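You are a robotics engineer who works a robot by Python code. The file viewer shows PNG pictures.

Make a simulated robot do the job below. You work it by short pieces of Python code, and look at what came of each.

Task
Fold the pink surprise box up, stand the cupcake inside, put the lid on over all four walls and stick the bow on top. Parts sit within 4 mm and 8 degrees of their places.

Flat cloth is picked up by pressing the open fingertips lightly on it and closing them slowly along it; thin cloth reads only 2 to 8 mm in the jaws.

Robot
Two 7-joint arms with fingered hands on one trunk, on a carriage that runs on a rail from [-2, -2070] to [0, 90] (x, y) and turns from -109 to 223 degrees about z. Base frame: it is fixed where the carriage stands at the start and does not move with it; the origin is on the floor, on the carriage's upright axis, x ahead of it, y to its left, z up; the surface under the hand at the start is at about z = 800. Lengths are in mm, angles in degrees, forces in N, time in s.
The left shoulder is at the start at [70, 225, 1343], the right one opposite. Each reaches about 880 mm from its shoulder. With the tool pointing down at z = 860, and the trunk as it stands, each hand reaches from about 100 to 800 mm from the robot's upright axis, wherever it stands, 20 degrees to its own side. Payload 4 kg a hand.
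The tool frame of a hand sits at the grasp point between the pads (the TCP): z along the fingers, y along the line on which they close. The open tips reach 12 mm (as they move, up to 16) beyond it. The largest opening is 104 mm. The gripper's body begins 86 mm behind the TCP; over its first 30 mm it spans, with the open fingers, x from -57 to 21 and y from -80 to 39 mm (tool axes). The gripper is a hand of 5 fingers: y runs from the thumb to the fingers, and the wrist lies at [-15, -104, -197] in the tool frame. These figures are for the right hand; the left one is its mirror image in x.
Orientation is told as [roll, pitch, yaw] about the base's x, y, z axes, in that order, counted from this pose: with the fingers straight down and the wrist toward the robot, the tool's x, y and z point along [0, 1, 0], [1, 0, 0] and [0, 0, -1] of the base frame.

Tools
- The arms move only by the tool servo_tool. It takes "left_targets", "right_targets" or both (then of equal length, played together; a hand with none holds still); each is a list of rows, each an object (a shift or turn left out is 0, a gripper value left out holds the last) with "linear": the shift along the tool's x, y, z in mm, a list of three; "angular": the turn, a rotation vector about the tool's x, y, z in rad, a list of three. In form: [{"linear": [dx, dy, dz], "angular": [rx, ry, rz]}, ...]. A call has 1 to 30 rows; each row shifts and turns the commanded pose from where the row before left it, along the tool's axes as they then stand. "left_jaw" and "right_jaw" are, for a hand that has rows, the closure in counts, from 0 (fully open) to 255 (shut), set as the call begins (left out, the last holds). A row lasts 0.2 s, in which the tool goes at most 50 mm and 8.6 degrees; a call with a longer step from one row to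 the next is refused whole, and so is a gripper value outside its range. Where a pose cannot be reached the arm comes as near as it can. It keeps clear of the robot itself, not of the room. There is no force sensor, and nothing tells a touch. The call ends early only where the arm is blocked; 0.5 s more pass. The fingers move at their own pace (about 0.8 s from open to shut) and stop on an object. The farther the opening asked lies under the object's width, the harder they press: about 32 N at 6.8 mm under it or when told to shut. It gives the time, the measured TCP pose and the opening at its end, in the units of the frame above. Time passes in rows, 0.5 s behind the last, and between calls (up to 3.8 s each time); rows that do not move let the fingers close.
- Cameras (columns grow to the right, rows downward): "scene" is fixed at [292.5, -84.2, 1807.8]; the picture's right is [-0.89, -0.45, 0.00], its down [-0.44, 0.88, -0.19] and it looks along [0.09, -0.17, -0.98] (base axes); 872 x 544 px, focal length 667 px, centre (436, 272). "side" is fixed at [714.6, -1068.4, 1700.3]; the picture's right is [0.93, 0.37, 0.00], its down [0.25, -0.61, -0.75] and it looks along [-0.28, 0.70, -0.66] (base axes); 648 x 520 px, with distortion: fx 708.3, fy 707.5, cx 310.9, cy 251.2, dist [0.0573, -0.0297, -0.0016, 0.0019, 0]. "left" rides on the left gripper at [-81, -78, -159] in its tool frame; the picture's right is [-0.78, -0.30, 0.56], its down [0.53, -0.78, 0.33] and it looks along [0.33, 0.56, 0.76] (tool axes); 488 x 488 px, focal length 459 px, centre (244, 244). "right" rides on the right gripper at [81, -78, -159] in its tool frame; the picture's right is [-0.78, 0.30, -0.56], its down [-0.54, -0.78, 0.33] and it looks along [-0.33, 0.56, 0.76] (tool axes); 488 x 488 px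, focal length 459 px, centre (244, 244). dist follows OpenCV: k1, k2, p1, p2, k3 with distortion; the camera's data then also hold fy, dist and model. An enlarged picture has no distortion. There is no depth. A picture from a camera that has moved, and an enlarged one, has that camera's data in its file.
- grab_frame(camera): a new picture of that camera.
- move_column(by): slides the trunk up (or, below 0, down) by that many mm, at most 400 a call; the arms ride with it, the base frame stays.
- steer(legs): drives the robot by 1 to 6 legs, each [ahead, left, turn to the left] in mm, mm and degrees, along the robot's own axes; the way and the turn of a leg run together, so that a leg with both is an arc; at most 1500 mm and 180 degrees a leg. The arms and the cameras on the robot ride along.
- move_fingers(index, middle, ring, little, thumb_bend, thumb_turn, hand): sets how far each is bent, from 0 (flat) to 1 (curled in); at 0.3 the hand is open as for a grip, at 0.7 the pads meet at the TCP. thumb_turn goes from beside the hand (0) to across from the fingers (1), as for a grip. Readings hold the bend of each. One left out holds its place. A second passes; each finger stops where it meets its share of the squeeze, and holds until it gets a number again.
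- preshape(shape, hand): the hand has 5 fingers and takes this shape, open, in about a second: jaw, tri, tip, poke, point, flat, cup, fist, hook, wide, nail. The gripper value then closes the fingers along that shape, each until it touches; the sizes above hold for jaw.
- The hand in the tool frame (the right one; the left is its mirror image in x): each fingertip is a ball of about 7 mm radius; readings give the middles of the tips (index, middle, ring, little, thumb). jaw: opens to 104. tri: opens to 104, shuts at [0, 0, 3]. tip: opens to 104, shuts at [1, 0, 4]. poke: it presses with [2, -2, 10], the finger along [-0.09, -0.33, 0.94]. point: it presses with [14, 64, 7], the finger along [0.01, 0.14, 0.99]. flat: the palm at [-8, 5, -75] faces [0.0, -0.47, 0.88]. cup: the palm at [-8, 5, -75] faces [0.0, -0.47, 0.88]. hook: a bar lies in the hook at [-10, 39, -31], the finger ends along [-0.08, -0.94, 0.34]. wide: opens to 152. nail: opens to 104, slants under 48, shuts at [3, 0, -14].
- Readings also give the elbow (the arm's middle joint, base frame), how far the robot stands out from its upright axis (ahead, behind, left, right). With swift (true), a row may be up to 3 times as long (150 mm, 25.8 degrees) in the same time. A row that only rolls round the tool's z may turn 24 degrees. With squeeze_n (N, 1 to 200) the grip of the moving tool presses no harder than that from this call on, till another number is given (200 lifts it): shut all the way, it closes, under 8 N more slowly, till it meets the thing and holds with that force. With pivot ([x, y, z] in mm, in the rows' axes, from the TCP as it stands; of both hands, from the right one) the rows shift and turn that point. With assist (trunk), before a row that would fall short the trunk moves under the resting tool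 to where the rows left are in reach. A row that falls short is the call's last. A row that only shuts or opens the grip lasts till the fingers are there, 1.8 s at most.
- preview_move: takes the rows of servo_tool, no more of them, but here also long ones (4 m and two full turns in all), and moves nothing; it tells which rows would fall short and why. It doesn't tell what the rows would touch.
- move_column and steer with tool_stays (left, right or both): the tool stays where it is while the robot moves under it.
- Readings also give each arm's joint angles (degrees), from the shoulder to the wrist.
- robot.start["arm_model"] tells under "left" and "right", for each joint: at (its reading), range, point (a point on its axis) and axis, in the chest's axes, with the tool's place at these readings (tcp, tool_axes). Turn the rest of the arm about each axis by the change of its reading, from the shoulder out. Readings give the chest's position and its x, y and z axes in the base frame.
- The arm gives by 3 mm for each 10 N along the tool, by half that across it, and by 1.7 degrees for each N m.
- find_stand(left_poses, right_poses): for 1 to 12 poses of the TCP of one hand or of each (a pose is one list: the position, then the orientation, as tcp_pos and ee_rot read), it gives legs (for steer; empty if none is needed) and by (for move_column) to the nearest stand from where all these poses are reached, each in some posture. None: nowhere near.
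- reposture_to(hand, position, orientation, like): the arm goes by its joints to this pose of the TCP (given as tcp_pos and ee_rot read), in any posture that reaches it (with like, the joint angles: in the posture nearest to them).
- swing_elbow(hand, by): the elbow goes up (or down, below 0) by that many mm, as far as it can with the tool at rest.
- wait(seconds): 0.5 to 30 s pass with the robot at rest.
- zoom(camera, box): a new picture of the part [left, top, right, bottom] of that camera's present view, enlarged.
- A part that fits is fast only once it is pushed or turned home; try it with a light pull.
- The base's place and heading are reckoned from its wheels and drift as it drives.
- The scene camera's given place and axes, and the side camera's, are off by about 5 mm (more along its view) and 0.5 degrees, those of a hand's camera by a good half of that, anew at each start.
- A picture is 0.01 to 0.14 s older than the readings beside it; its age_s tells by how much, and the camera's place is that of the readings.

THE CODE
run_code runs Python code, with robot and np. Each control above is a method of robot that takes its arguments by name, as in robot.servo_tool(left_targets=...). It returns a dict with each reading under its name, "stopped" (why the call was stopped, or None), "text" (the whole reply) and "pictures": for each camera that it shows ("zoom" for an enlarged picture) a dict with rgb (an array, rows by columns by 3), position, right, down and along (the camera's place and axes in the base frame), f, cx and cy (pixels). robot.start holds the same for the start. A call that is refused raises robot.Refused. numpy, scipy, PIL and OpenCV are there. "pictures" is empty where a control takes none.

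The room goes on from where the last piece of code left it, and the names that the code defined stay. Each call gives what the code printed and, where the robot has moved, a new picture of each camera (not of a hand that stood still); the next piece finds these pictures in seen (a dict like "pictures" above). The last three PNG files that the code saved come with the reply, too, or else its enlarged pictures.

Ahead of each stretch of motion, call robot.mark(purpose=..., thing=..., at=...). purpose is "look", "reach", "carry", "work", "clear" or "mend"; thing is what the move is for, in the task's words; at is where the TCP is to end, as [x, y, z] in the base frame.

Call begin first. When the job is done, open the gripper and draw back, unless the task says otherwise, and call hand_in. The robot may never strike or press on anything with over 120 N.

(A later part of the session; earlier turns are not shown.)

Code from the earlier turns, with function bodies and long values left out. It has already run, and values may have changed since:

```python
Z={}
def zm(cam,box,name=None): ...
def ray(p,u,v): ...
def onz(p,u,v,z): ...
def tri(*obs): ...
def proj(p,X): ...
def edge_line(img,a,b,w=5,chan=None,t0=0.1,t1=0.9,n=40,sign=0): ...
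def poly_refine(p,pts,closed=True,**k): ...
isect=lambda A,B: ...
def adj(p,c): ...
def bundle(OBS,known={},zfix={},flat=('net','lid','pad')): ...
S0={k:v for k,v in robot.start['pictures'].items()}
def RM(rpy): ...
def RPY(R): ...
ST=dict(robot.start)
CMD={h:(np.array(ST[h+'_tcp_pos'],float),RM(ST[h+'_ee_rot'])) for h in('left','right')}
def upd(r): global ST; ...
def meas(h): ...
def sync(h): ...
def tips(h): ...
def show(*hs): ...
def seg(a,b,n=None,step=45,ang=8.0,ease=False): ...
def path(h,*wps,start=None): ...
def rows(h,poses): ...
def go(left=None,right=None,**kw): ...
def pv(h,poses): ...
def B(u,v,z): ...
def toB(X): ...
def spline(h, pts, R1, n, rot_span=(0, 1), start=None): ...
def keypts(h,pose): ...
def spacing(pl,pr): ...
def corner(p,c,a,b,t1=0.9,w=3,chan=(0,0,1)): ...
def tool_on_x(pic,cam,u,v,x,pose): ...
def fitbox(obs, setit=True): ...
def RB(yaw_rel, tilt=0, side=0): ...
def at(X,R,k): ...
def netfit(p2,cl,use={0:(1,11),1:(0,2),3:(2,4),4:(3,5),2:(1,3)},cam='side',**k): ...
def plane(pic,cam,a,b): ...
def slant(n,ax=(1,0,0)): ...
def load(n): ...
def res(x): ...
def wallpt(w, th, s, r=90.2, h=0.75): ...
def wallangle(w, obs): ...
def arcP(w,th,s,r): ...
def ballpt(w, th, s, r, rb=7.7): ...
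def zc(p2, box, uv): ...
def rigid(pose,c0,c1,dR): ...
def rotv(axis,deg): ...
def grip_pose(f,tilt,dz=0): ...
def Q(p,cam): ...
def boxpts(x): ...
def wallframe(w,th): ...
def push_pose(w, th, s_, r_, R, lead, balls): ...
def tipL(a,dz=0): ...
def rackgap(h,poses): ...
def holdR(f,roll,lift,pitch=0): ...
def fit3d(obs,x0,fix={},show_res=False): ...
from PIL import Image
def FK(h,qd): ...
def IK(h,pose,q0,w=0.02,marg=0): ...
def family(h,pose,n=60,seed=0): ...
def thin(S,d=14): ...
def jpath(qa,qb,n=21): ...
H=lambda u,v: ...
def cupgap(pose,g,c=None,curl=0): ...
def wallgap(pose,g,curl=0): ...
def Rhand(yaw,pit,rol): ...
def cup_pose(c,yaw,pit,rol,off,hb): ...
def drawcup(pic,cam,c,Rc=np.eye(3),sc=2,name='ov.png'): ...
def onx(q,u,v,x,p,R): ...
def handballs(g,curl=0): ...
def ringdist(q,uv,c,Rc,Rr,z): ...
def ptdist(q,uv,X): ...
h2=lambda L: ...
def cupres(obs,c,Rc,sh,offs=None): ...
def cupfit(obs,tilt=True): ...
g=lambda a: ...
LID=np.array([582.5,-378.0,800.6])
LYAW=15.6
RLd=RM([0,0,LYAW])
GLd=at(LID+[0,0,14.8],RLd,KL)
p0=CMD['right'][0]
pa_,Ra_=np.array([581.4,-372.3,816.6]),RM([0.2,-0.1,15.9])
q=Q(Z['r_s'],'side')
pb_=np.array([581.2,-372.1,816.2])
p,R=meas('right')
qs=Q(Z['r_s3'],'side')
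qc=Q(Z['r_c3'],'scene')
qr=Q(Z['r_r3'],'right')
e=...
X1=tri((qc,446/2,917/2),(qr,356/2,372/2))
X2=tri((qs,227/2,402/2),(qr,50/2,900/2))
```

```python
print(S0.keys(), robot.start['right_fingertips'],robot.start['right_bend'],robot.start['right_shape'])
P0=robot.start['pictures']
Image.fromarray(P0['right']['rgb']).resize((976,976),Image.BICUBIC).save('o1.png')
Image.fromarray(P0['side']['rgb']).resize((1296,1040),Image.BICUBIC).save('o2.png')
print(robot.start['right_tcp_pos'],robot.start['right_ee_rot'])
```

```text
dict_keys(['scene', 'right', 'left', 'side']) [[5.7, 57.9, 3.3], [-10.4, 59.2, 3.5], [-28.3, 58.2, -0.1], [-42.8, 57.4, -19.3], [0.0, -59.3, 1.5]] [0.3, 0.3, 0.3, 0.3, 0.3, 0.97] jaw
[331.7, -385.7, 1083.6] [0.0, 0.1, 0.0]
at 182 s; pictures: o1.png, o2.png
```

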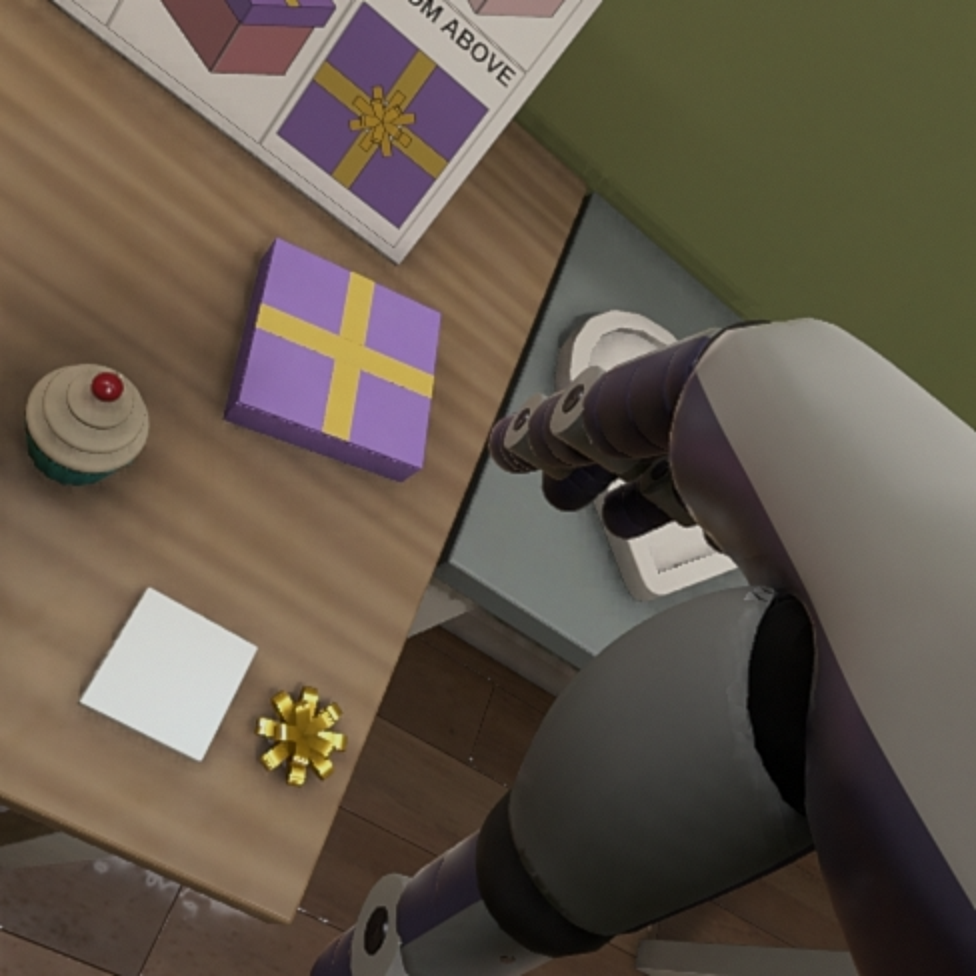

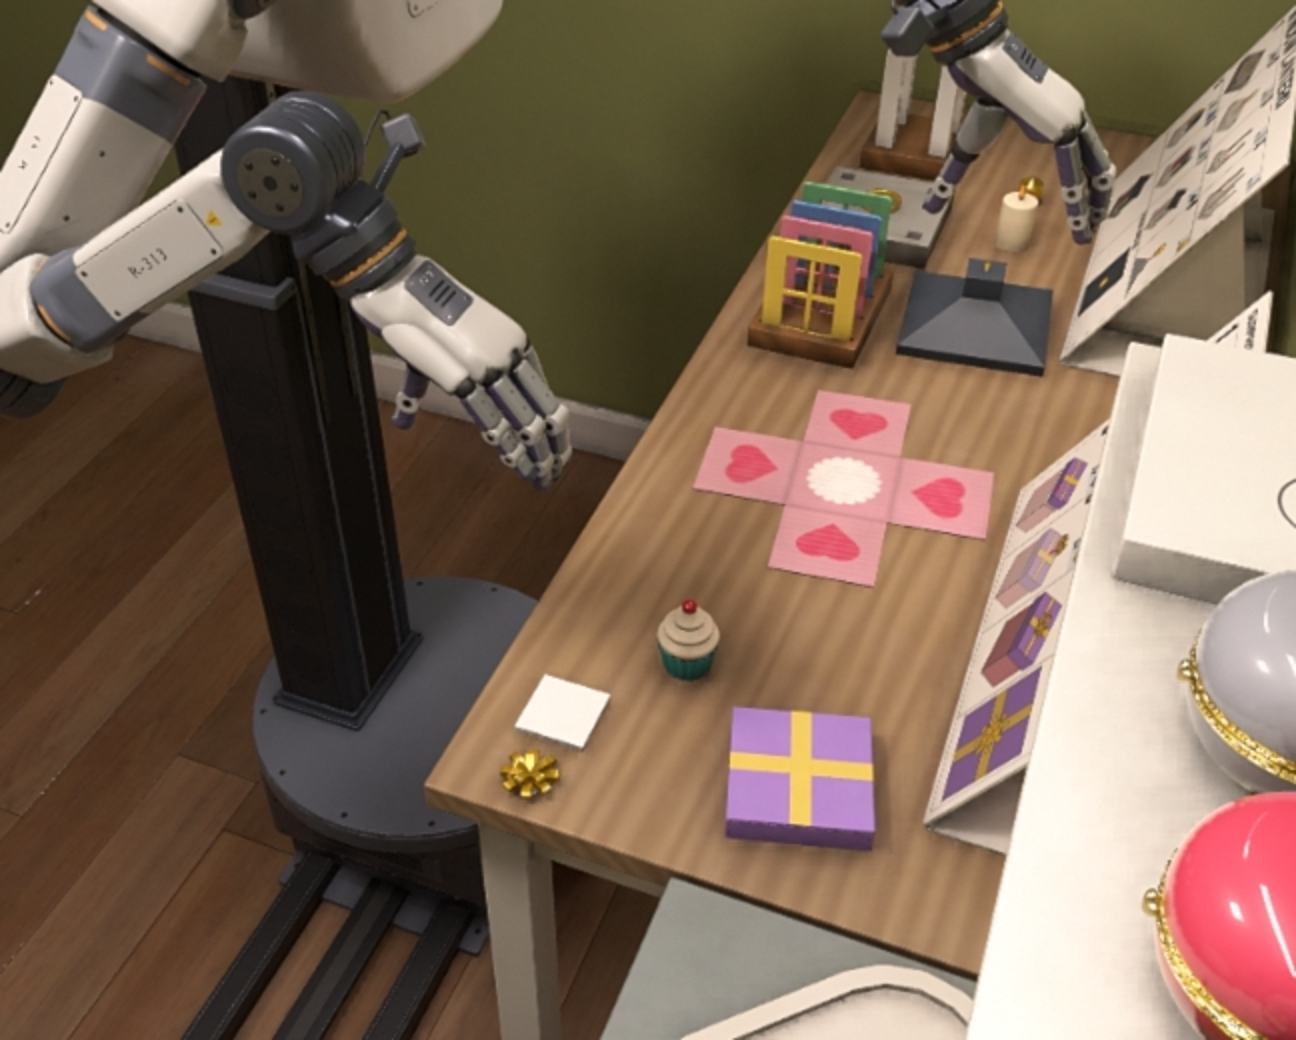

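```python
ps0=np.array(robot.start['right_tcp_pos']);Rs0=RM(robot.start['right_ee_rot'])
print('jaw open: thumb IP',onx(Q(P0['right'],'right'),377/2,931/2,9.5,ps0,Rs0),'tip -59.3,1.5')
print('now: thumb IP',onx(qr,388/2,878/2,9.5,p,R))
q=Q(Z['r_s'],'side')
for x in (-19,-21,-23): print('128: middle PIP',onx(q,1060/2,535/2,x,pb_,Ra_),'ring PIP',onx(q,1003/2,614/2,x-16,pb_,Ra_))
qs3=Q(Z['r_s3'],'side')
X,e=tri((qc,342/2,406/2),(qr,560/2,480/2));print(e)
for x in (-2,-4): print('now middle PIP',onx(qc,342/2,406/2,x,p,R),'DIP',onx(qc,390/2,490/2,x,p,R))
print('now middle PIP side',onx(qs3,1022/2,567/2,-21,p,R),'ring',onx(qs3,970/2,640/2,-37,p,R),onx(qs3,976/2,742/2,-35,p,R))
for nm_,uv in (('farR',(873,903)),('nearR',(192,917))): print(nm_,[onz(qs3,uv[0]/2,uv[1]/2,z).round(1) for z in (825,835,846)])
```

```text
jaw open: thumb IP [  9.5 -56.3 -17.9] tip -59.3,1.5
now: thumb IP [  9.5 -48.2 -17.1]
128: middle PIP [-19.   69.4 -47.8] ring PIP [-35.   59.9 -46.8]
128: middle PIP [-21.   69.  -50.3] ring PIP [-37.   59.5 -49.3]
128: middle PIP [-23.   68.7 -52.7] ring PIP [-39.   59.1 -51.8]
[3.2, 3.2]
now middle PIP [ -2.   58.2 -44. ] DIP [ -2.   56.9 -17.8]
now middle PIP [ -4.   59.7 -38.9] DIP [ -4.   58.3 -12.5]
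now middle PIP side [-21.   60.1 -42.2] ring [-37.   51.3 -42.8] [-35.   55.7 -14.8]
farR [array([ 635.5, -405.6,  825. ]), array([ 636.4, -413.1,  835. ]), array([ 637.3, -421.5,  846. ])]
nearR [array([ 533.7, -448.9,  825. ]), array([ 535.7, -456. ,  835. ]), array([ 537.9, -463.8,  846. ])]
at 182 s; pictures: none, as the robot has not moved
```

```python
ax=np.array([-np.sin(np.radians(15.5)),np.cos(np.radians(15.5)),0]);cR=np.array([523,-395,800.8])
pr=[rigid(CMD['right'],cR,cR,rotv(ax,a)) for a in (2.5,6,9,10.3)]
robot.mark(purpose='mend',thing='lid',at=[float(x) for x in pr[-1][0]])
go(right=pr,squeeze_n=7)
upd(robot.move_fingers(index=0.05,middle=0.13,ring=0.13,little=0.05,thumb_bend=0.3,thumb_turn=1.0,hand='right'))
show('right');print(ST['right_fingertips'],ST['right_bend']);print(tips('right').round(1))
_=zm('side',[335,310,475,422],'r_s4');Image.fromarray(Z['r_s4']['rgb']).resize((1296,1040)).save('o2.png')
_=zm('scene',[270,105,420,199],'r_c4');Image.fromarray(Z['r_c4']['rgb']).resize((1744,1088)).save('o1.png')
Z['r_r4']=robot.grab_frame(camera='right')['pictures']['right'];Image.fromarray(Z['r_r4']['rgb']).resize((976,976)).save('o3.png')
```

```text
right t 182.8 pos [ 586.2 -370.8  828.4] rot [0.3, 10.2, 15.9] err [-0.8  0.7  0.9] gap 95.4 stop None
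right t 184.1 pos [ 586.1 -371.   828.6] rot [0.3, 10.1, 15.8] err [-0.9  0.5  1.1] gap 114.4 stop None
[[9.6, 69.0, -1.7], [-11.0, 74.8, -1.1], [-30.2, 75.7, -6.2], [-47.5, 57.2, -19.6], [0.3, -58.9, 1.9]] [0.23, 0.21, 0.18, 0.3, 0.26, 0.97]
[[ 649.1 -343.2  818.2]
 [ 660.1 -361.5  816.5]
 [ 667.1 -379.5  821.3]
 [ 656.5 -400.5  837.6]
 [ 529.9 -386.6  837.1]]
at 184 s; pictures: scene, right, side, o2.png, o1.png, o3.png
```

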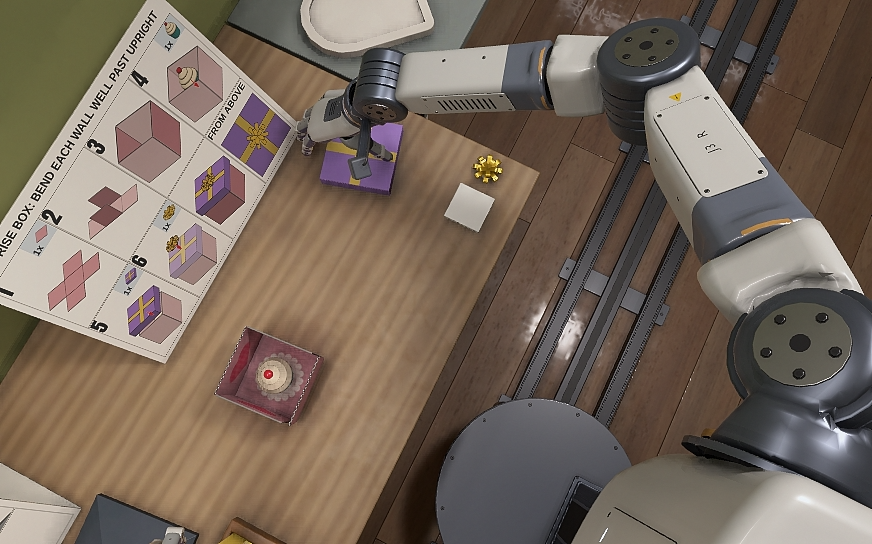

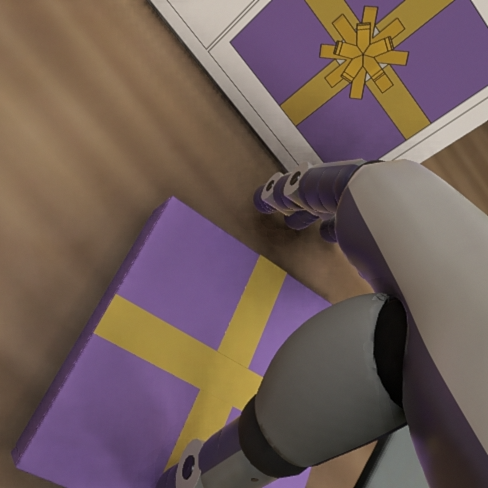

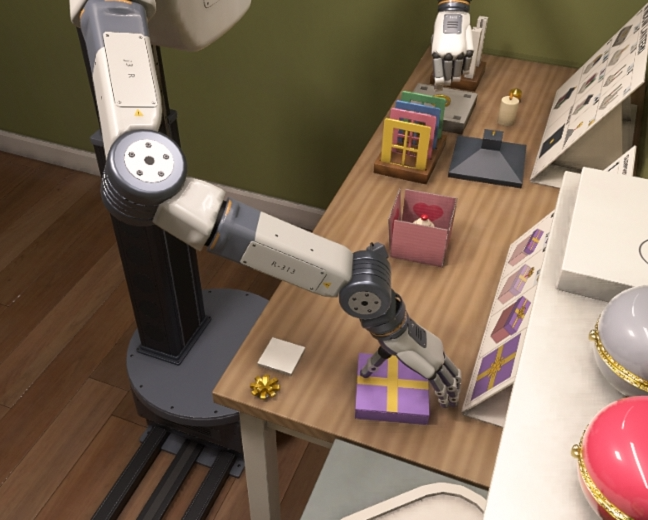

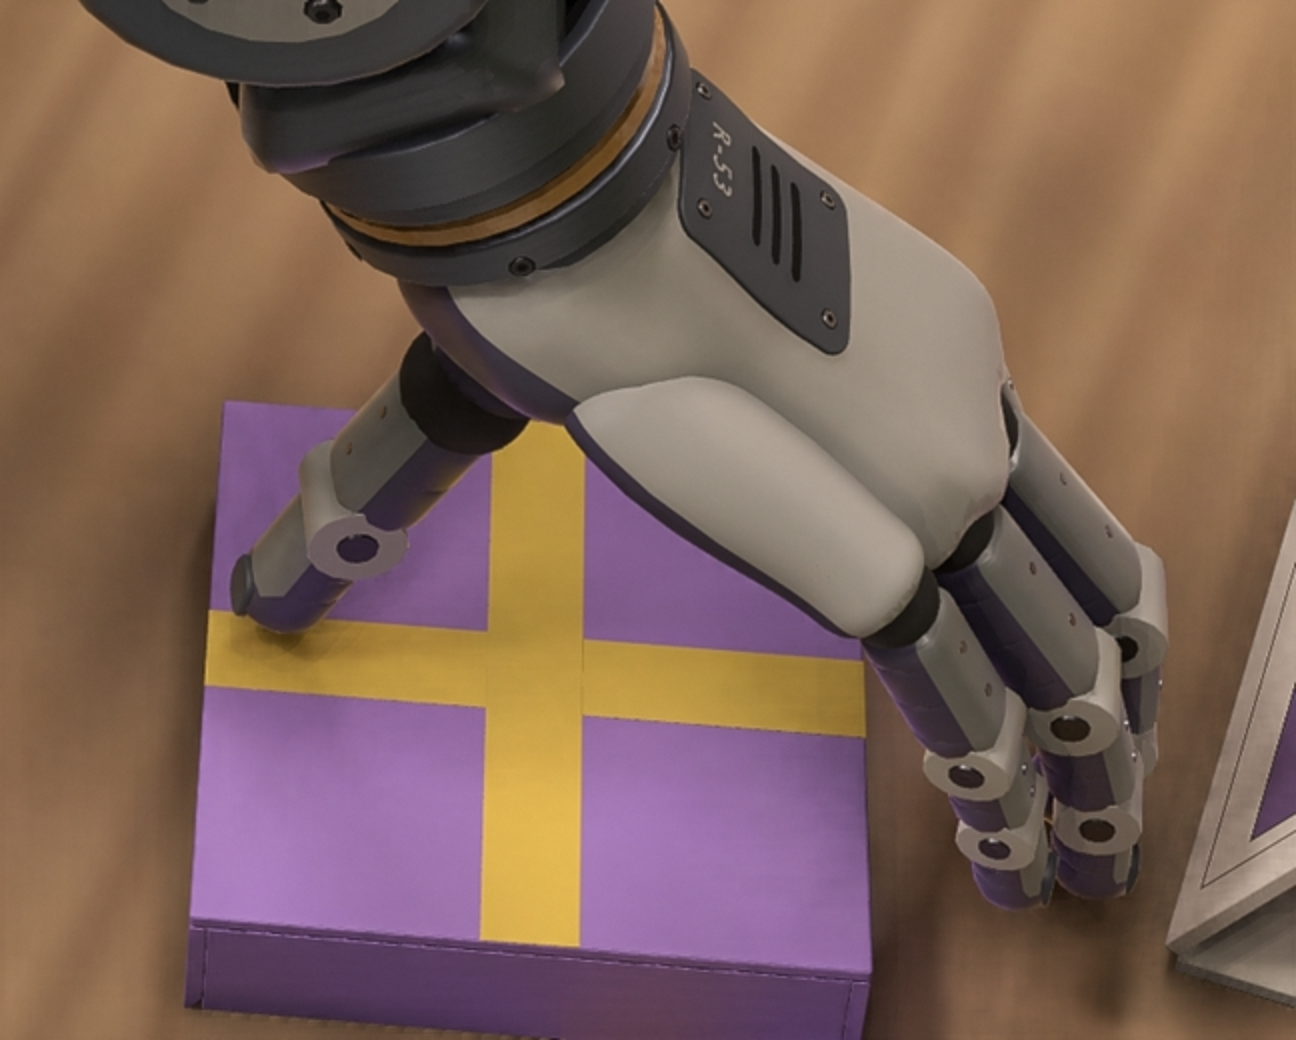

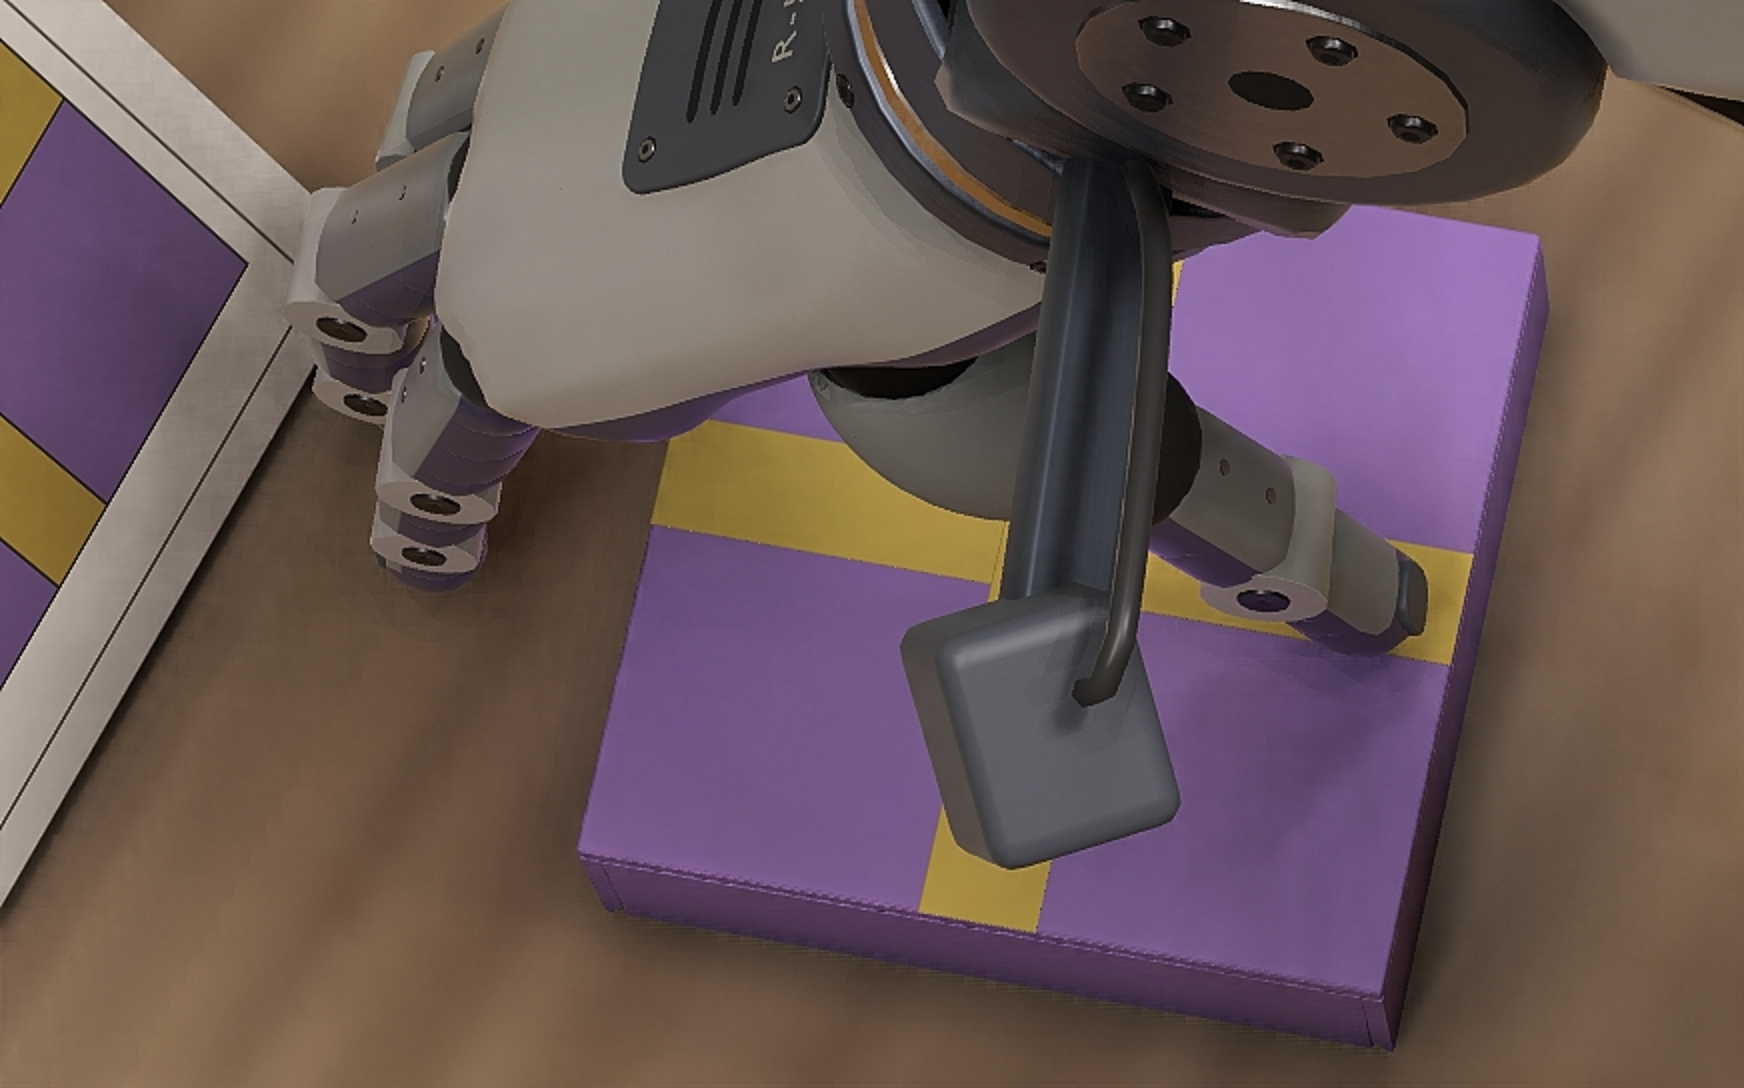

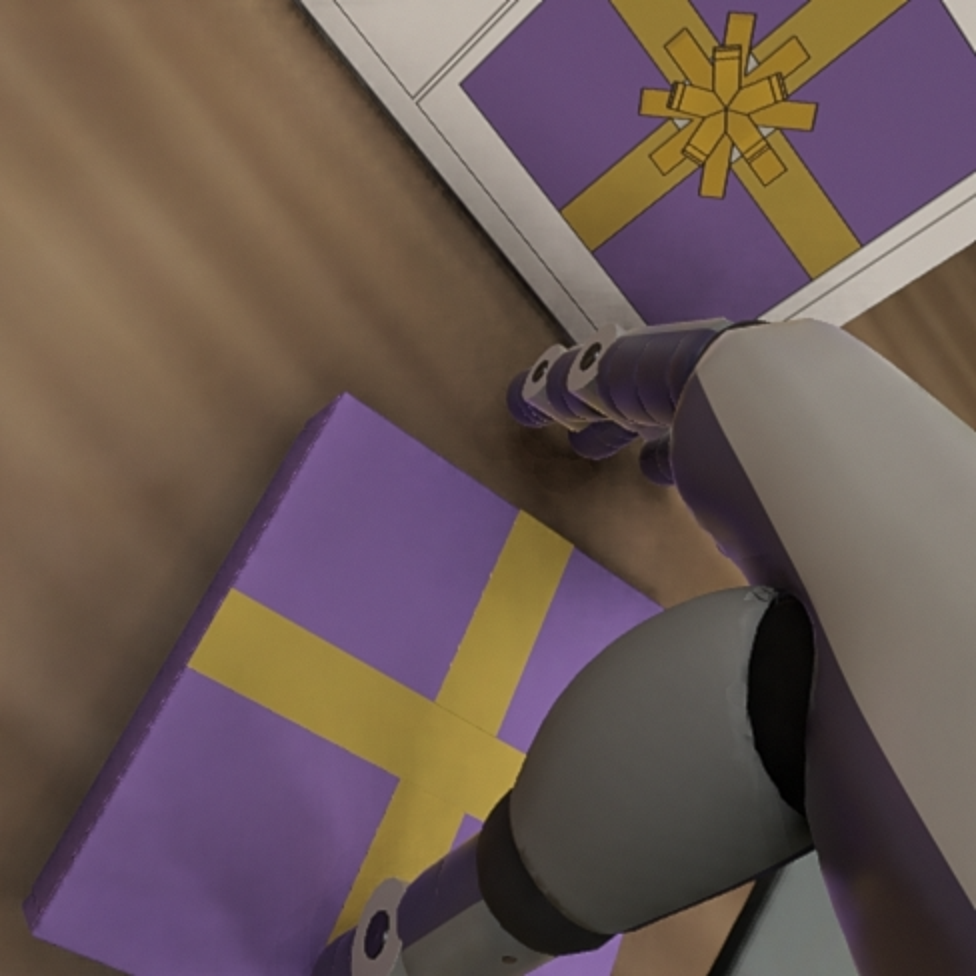

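```python
upd(robot.wait(seconds=0.5));show('right');print(ST['right_fingertips'],ST['right_bend']);print(tips('right').round(1))
qs=Q(Z['r_s4'],'side');qc=Q(Z['r_c4'],'scene')
LC=np.array([onz(qs,872/2,972/2,825.1),tri((qc,1539/2,236/2),(qs,190/2,917/2))[0],tri((qc,1383/2,995/2),(qs,224/2,401/2))[0],onz(qc,579/2,850/2,825.1)]);print(LC.round(1))
d=LC[0]-LC[1]+LC[3]-LC[2];d2=LC[3]-LC[0]+LC[2]-LC[1];print(LC.mean(0),np.degrees(np.arctan2(d[1],d[0])),np.degrees(np.arctan2(d2[1],d2[0]))-90)
_=zm('side',[335,320,475,432],'r_s5');Image.fromarray(Z['r_s5']['rgb']).resize((1296,1040)).save('o2.png')
_=zm('scene',[270,105,420,199],'r_c5');Image.fromarray(Z['r_c5']['rgb']).resize((1744,1088)).save('o1.png')
```

```text
right t 184.6 pos [ 586.1 -371.   828.6] rot [0.3, 10.1, 15.8] err [-0.9  0.5  1.1] gap 118.2 stop None
[[8.7, 73.8, -3.5], [-11.3, 79.0, -1.6], [-30.2, 82.5, -10.2], [-47.4, 63.3, -23.7], [0.3, -58.9, 1.9]] [0.19, 0.18, 0.13, 0.22, 0.33, 0.98]
[[ 654.2 -342.7  819.1]
 [ 664.3 -360.6  816.3]
 [ 674.2 -377.5  824. ]
 [ 663.  -398.6  840.6]
 [ 529.9 -386.6  837.1]]
[[ 638.8 -418.8  825.1]
 [ 533.5 -449.   825. ]
 [ 503.2 -343.8  824.9]
 [ 608.4 -313.9  825.1]]
[ 571.  -381.4  825. ] 15.946107737787765 16.095594141179276
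at 185 s; pictures: scene, right, side, o2.png, o1.png
```

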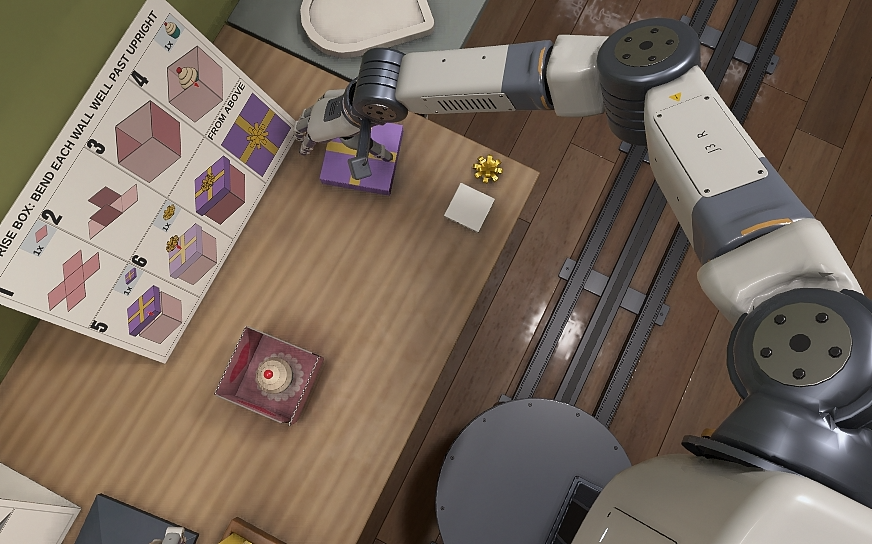

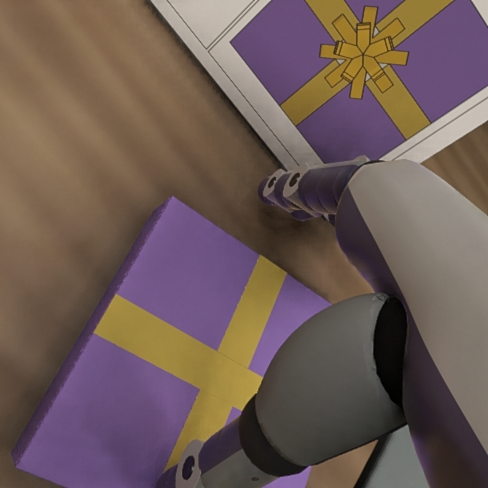

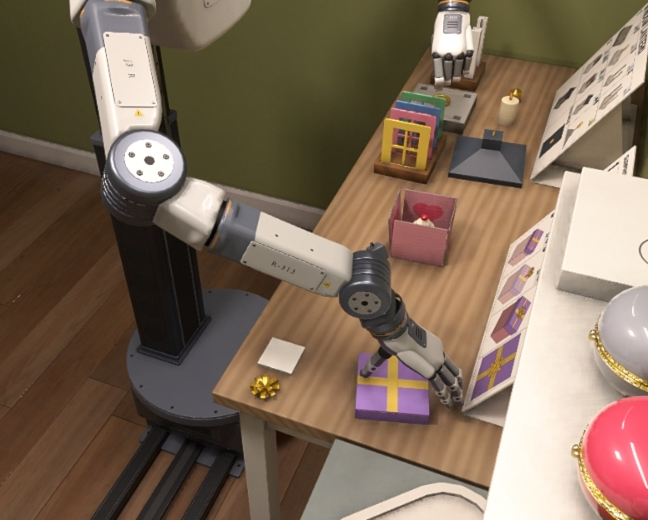

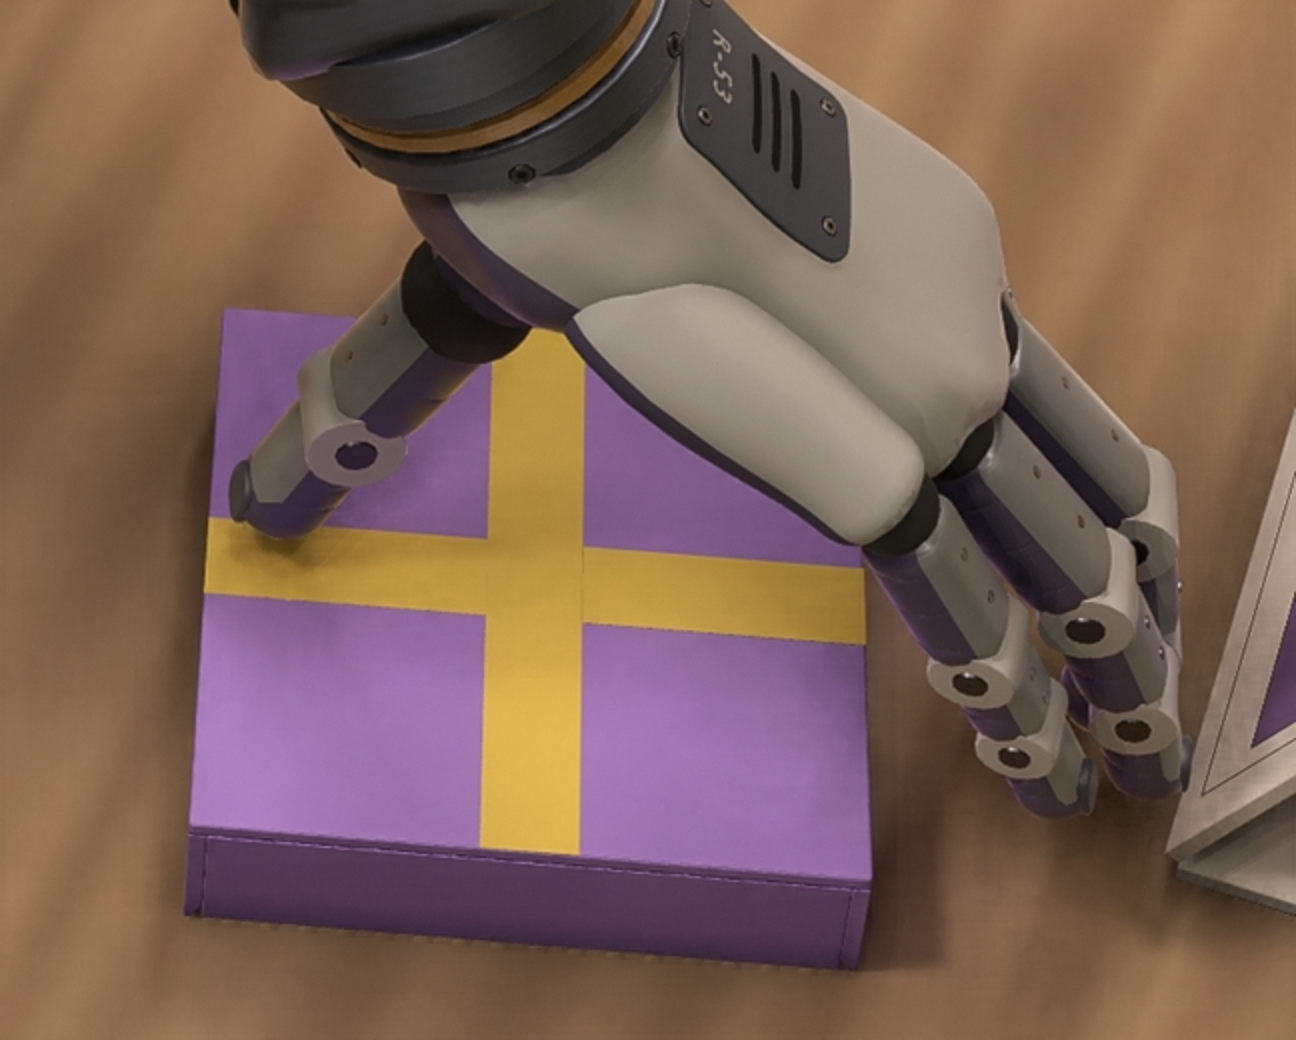

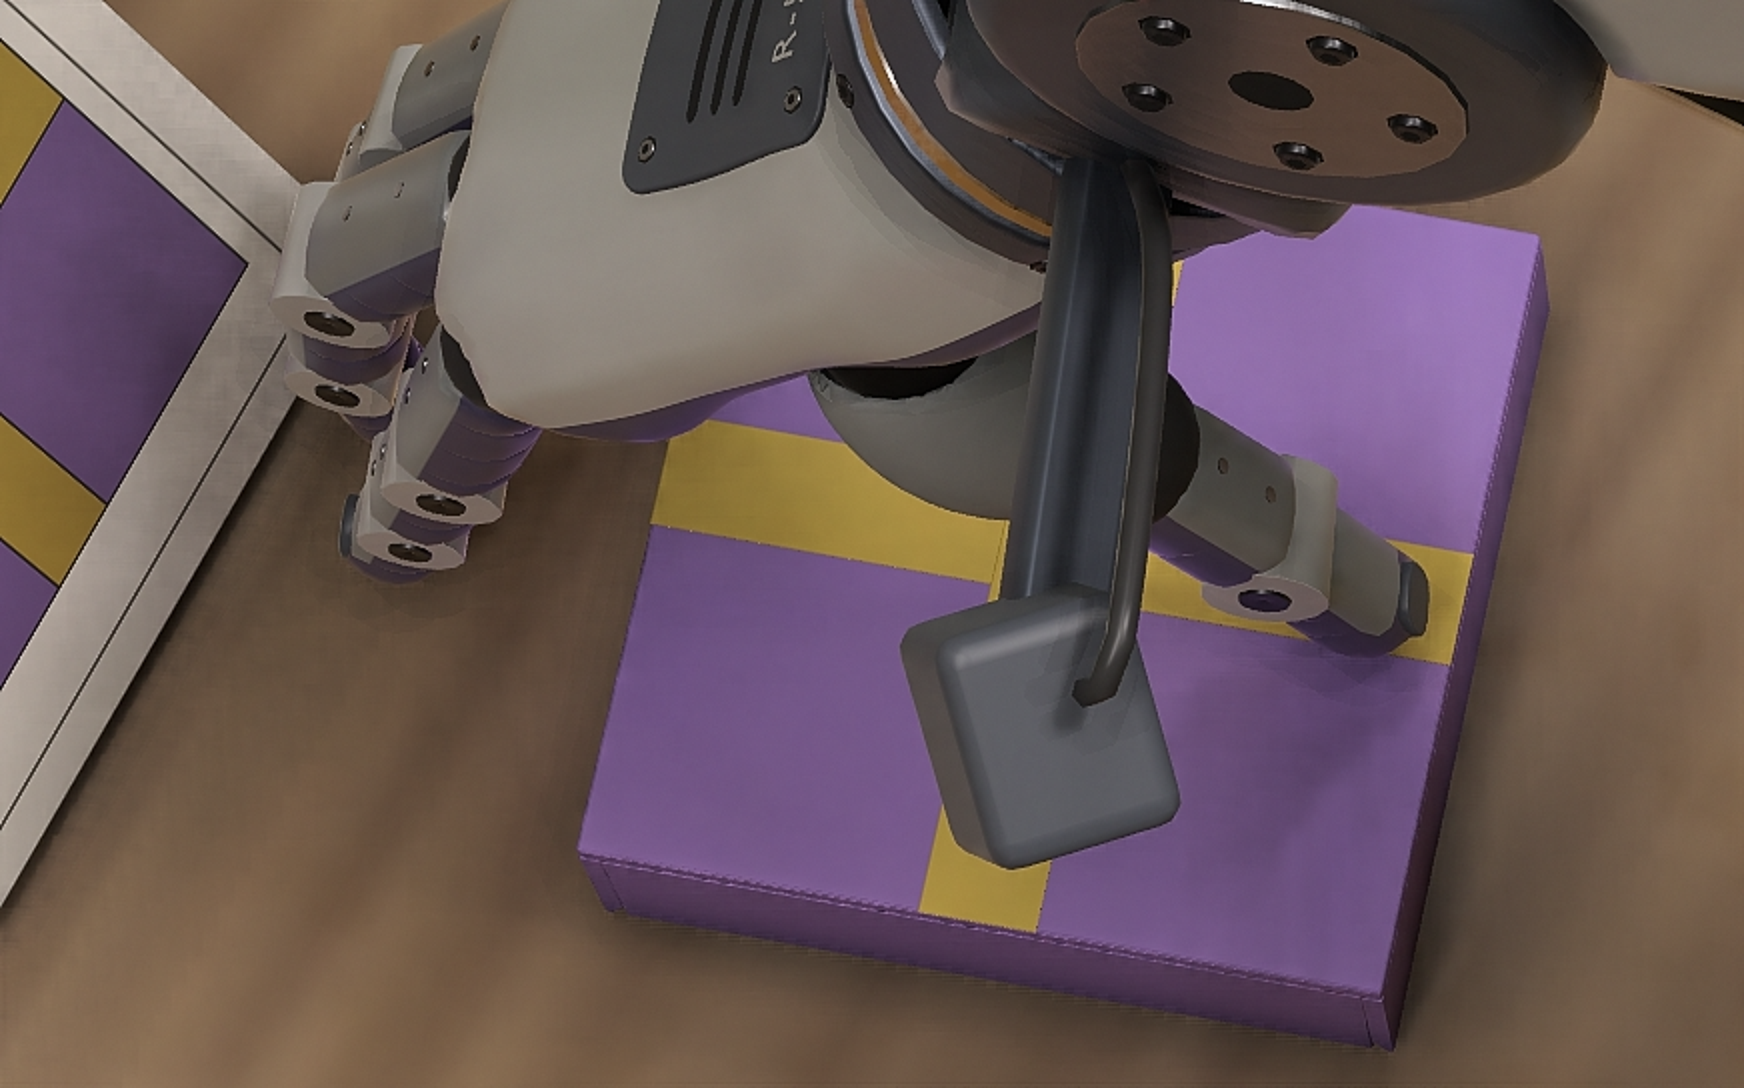

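```python
p,R=meas('right')
for nm_,a,b in (('r_c4',(341,329),(365,404)),('r_c5',(329,322),(336,395))):
    q=Q(Z[nm_],'scene')
    for x in (-1.5,-3): print(nm_,'middle PIP',onx(q,a[0]/2,a[1]/2,x,p,R),'DIP',onx(q,b[0]/2,b[1]/2,x-0.5,p,R))
q=Q(Z['r_s4'],'side');print('middle PIP side',onx(q,1125/2,648/2,-21,p,R),'ring',onx(q,1069/2,728/2,-38.5,p,R),onx(q,1096/2,831/2,-37.5,p,R),'tip -30.2,75.7,-6.2')
print('thumb IP',tri((q,357/2,548/2),(q,357/2,548.1/2))[1],onx(q,357/2,548/2,-9.5,p,R),onx(Q(Z['r_c4'],'scene'),1263/2,601/2,9.5,p,R),onx(Q(Z['r_r4'],'right'),377/2,934/2,9.5,p,R))
print('thumb tip',onx(q,281/2,592/2,0,p,R),onx(Q(Z['r_c4'],'scene'),1372/2,605/2,0,p,R))
for nm_,a,b in [('iPIP',(434,503),(591,357)),('iDIP',(423,555),(541,373))]:
    X,e=tri((Q(Z['r_c4'],'scene'),a[0]/2,a[1]/2),(Q(Z['r_r4'],'right'),b[0]/2,b[1]/2));print(nm_,(R.T@(X-p)).round(1),e)
```

```text
r_c4 middle PIP [ -1.5  65.  -49.9] DIP [ -2.  72. -24.]
r_c4 middle PIP [ -3.   66.8 -46.3] DIP [ -3.5  73.9 -20.3]
r_c5 middle PIP [ -1.5  65.9 -51.8] DIP [ -2.   75.4 -26. ]
r_c5 middle PIP [ -3.   67.8 -48.2] DIP [ -3.5  77.3 -22.3]
middle PIP side [-21.   67.6 -47.3] ring [-38.5  57.9 -46.3] [-37.5  70.3 -20.9] tip -30.2,75.7,-6.2
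thumb IP [0.0, 0.0] [ -9.5 -53.3 -21.3] [  9.5 -55.2 -19.7] [  9.5 -55.7 -20.7]
thumb tip [  0.  -60.5   5.1] [  0.  -62.7   1.8]
iPIP [ 16.   52.  -38.6] [0.3, 0.3]
iDIP [ 14.4  63.  -15.2] [0.4, 0.4]
at 185 s; pictures: none, as the robot has not moved
```

```python
LID=np.array([571.0,-381.4,800.6]);LYAW=16.0
RG2=RM([0,4,LYAW+5.3]);KL2=np.array([-5.4,14.5,0])
G2=at(LID+[0,0,12.6],RG2,KL2);print(G2[0])
pr=spline('right',[G2[0]+[0,0,21],G2[0]+[0,0,17],G2[0]],RG2,6,rot_span=(0.1,0.9))
TP=np.array([[0.3,-59,2],[-11,82,-2.5],[-30,82.5,-10]])
for q in pr: print(q[0].round(1),((q[0]+TP@q[1].T-LID)@rotv([0,0,1],LYAW))[:,[0,2]].round(0).tolist())
robot.mark(purpose='mend',thing='lid',at=[float(x) for x in G2[0]])
go(right=pr,squeeze_n=8)
print(ST['right_fingertips'],ST['right_bend']);print(((tips('right')-LID)@rotv([0,0,1],LYAW)).round(1))
_=zm('side',[325,320,465,432],'r_s6');Image.fromarray(Z['r_s6']['rgb']).resize((1296,1040)).save('o2.png')
```

```text
[ 555.6 -381.6  814.2]
[ 582.9 -372.8  828.5] [[-45.0, 36.0], [95.0, 16.0], [97.0, 23.0]]
[ 574.6 -375.5  830.2] [[-54.0, 37.0], [87.0, 19.0], [89.0, 27.0]]
[ 564.1 -378.9  831.2] [[-65.0, 36.0], [76.0, 23.0], [78.0, 31.0]]
[ 556.2 -381.4  825.3] [[-73.0, 28.0], [68.0, 20.0], [71.0, 27.0]]
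[ 555.6 -381.6  817.9] [[-74.0, 19.0], [68.0, 14.0], [71.0, 22.0]]
[ 555.6 -381.6  814.2] [[-74.0, 16.0], [68.0, 10.0], [71.0, 18.0]]
right t 186.4 pos [ 555.2 -381.   814.4] rot [0.2, 4.2, 21.3] err [-0.4  0.6  0.2] gap 127.6 stop None
[[10.6, 81.2, -9.7], [-10.5, 87.5, -4.7], [-30.3, 83.5, -11.1], [-51.2, 72.4, -32.3], [0.3, -58.9, 1.9]] [0.12, 0.13, 0.13, 0.05, 0.33, 0.99]
[[ 65.3  22.8  17.6]
 [ 73.1   2.4  12. ]
 [ 71.4 -17.7  18.6]
 [ 63.9 -39.5  40.5]
 [-73.7  -0.4  16.2]]
at 186 s; pictures: scene, right, side, o2.png
```

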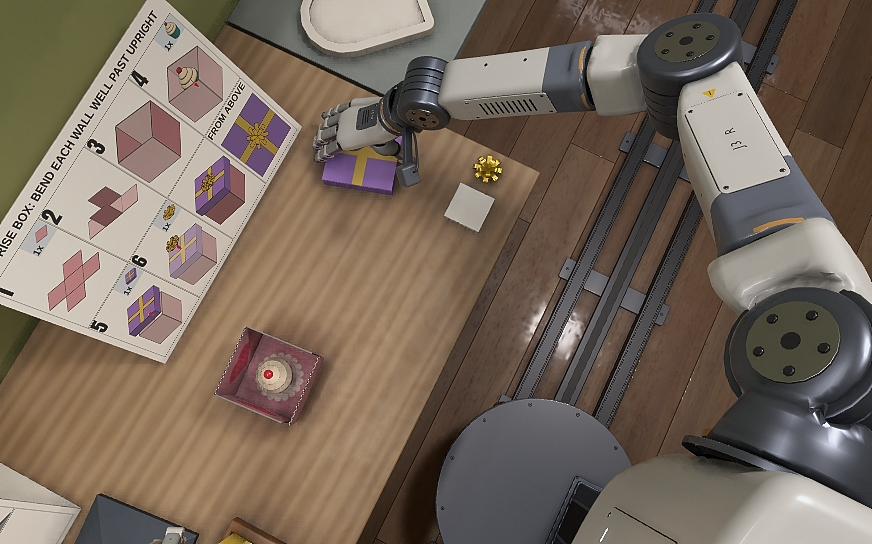

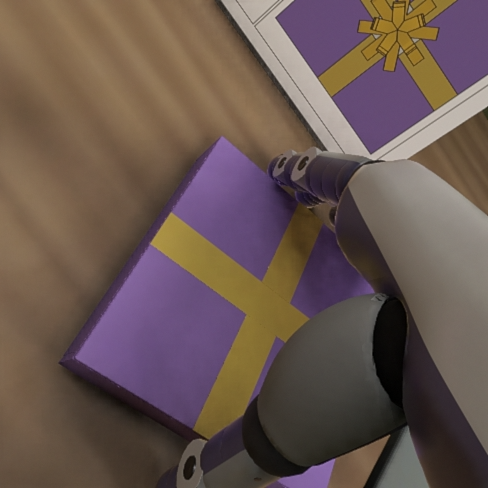

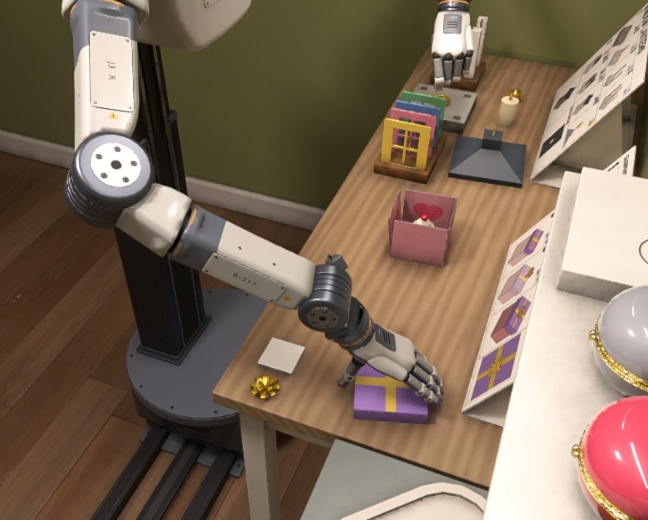

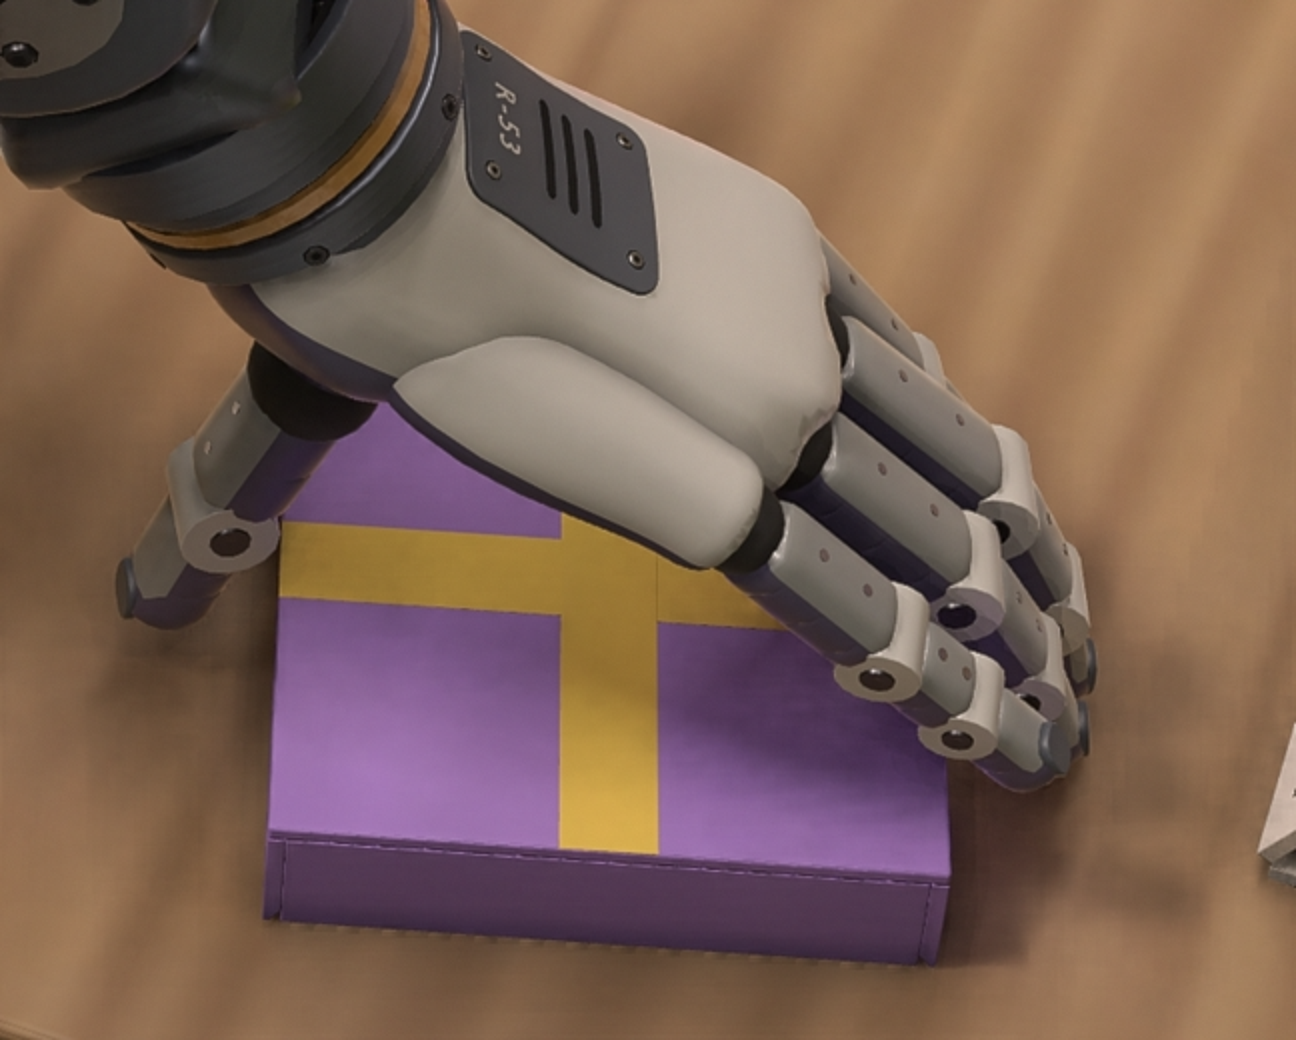

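```python
robot.mark(purpose='mend',thing='lid',at=[float(x) for x in G2[0]])
upd(robot.move_fingers(index=0.0,ring=0.08,hand='right'))
print(ST['time_s'],ST['right_fingertips'],ST['right_bend'])
upd(robot.move_fingers(middle=0.32,thumb_bend=0.52,hand='right'))
show('right');print(ST['right_fingertips'],ST['right_bend']);print(((tips('right')-LID)@rotv([0,0,1],LYAW)).round(1))
_=zm('side',[325,320,465,432],'r_s7');Image.fromarray(Z['r_s7']['rgb']).resize((1296,1040)).save('o2.png')
_=zm('scene',[280,105,430,199],'r_c7');Image.fromarray(Z['r_c7']['rgb']).resize((1744,1088)).save('o1.png')
```

```text
187.7 [[11.1, 91.1, -18.0], [-10.5, 87.5, -4.7], [-31.7, 90.2, -15.5], [-51.8, 75.7, -35.0], [0.3, -58.9, 1.9]] [0.05, 0.13, 0.07, 0.02, 0.31, 1.0]
right t 189.2 pos [ 557.6 -380.5  816.4] rot [0.1, 4.0, 21.3] err [2.  1.1 2.2] gap 142.3 stop None
[[12.0, 96.7, -25.2], [-11.0, 69.3, 4.2], [-31.7, 90.2, -15.5], [-52.8, 76.5, -35.7], [-2.6, -57.6, 1.9]] [0.0, 0.24, 0.07, 0.0, 0.32, 1.0]
[[ 84.1  25.5  34.2]
 [ 56.9  -0.    6.8]
 [ 81.  -18.6  24.9]
 [ 70.7 -40.8  46. ]
 [-69.7  -3.3  17.9]]
at 189 s; pictures: scene, right, side, o2.png, o1.png
```

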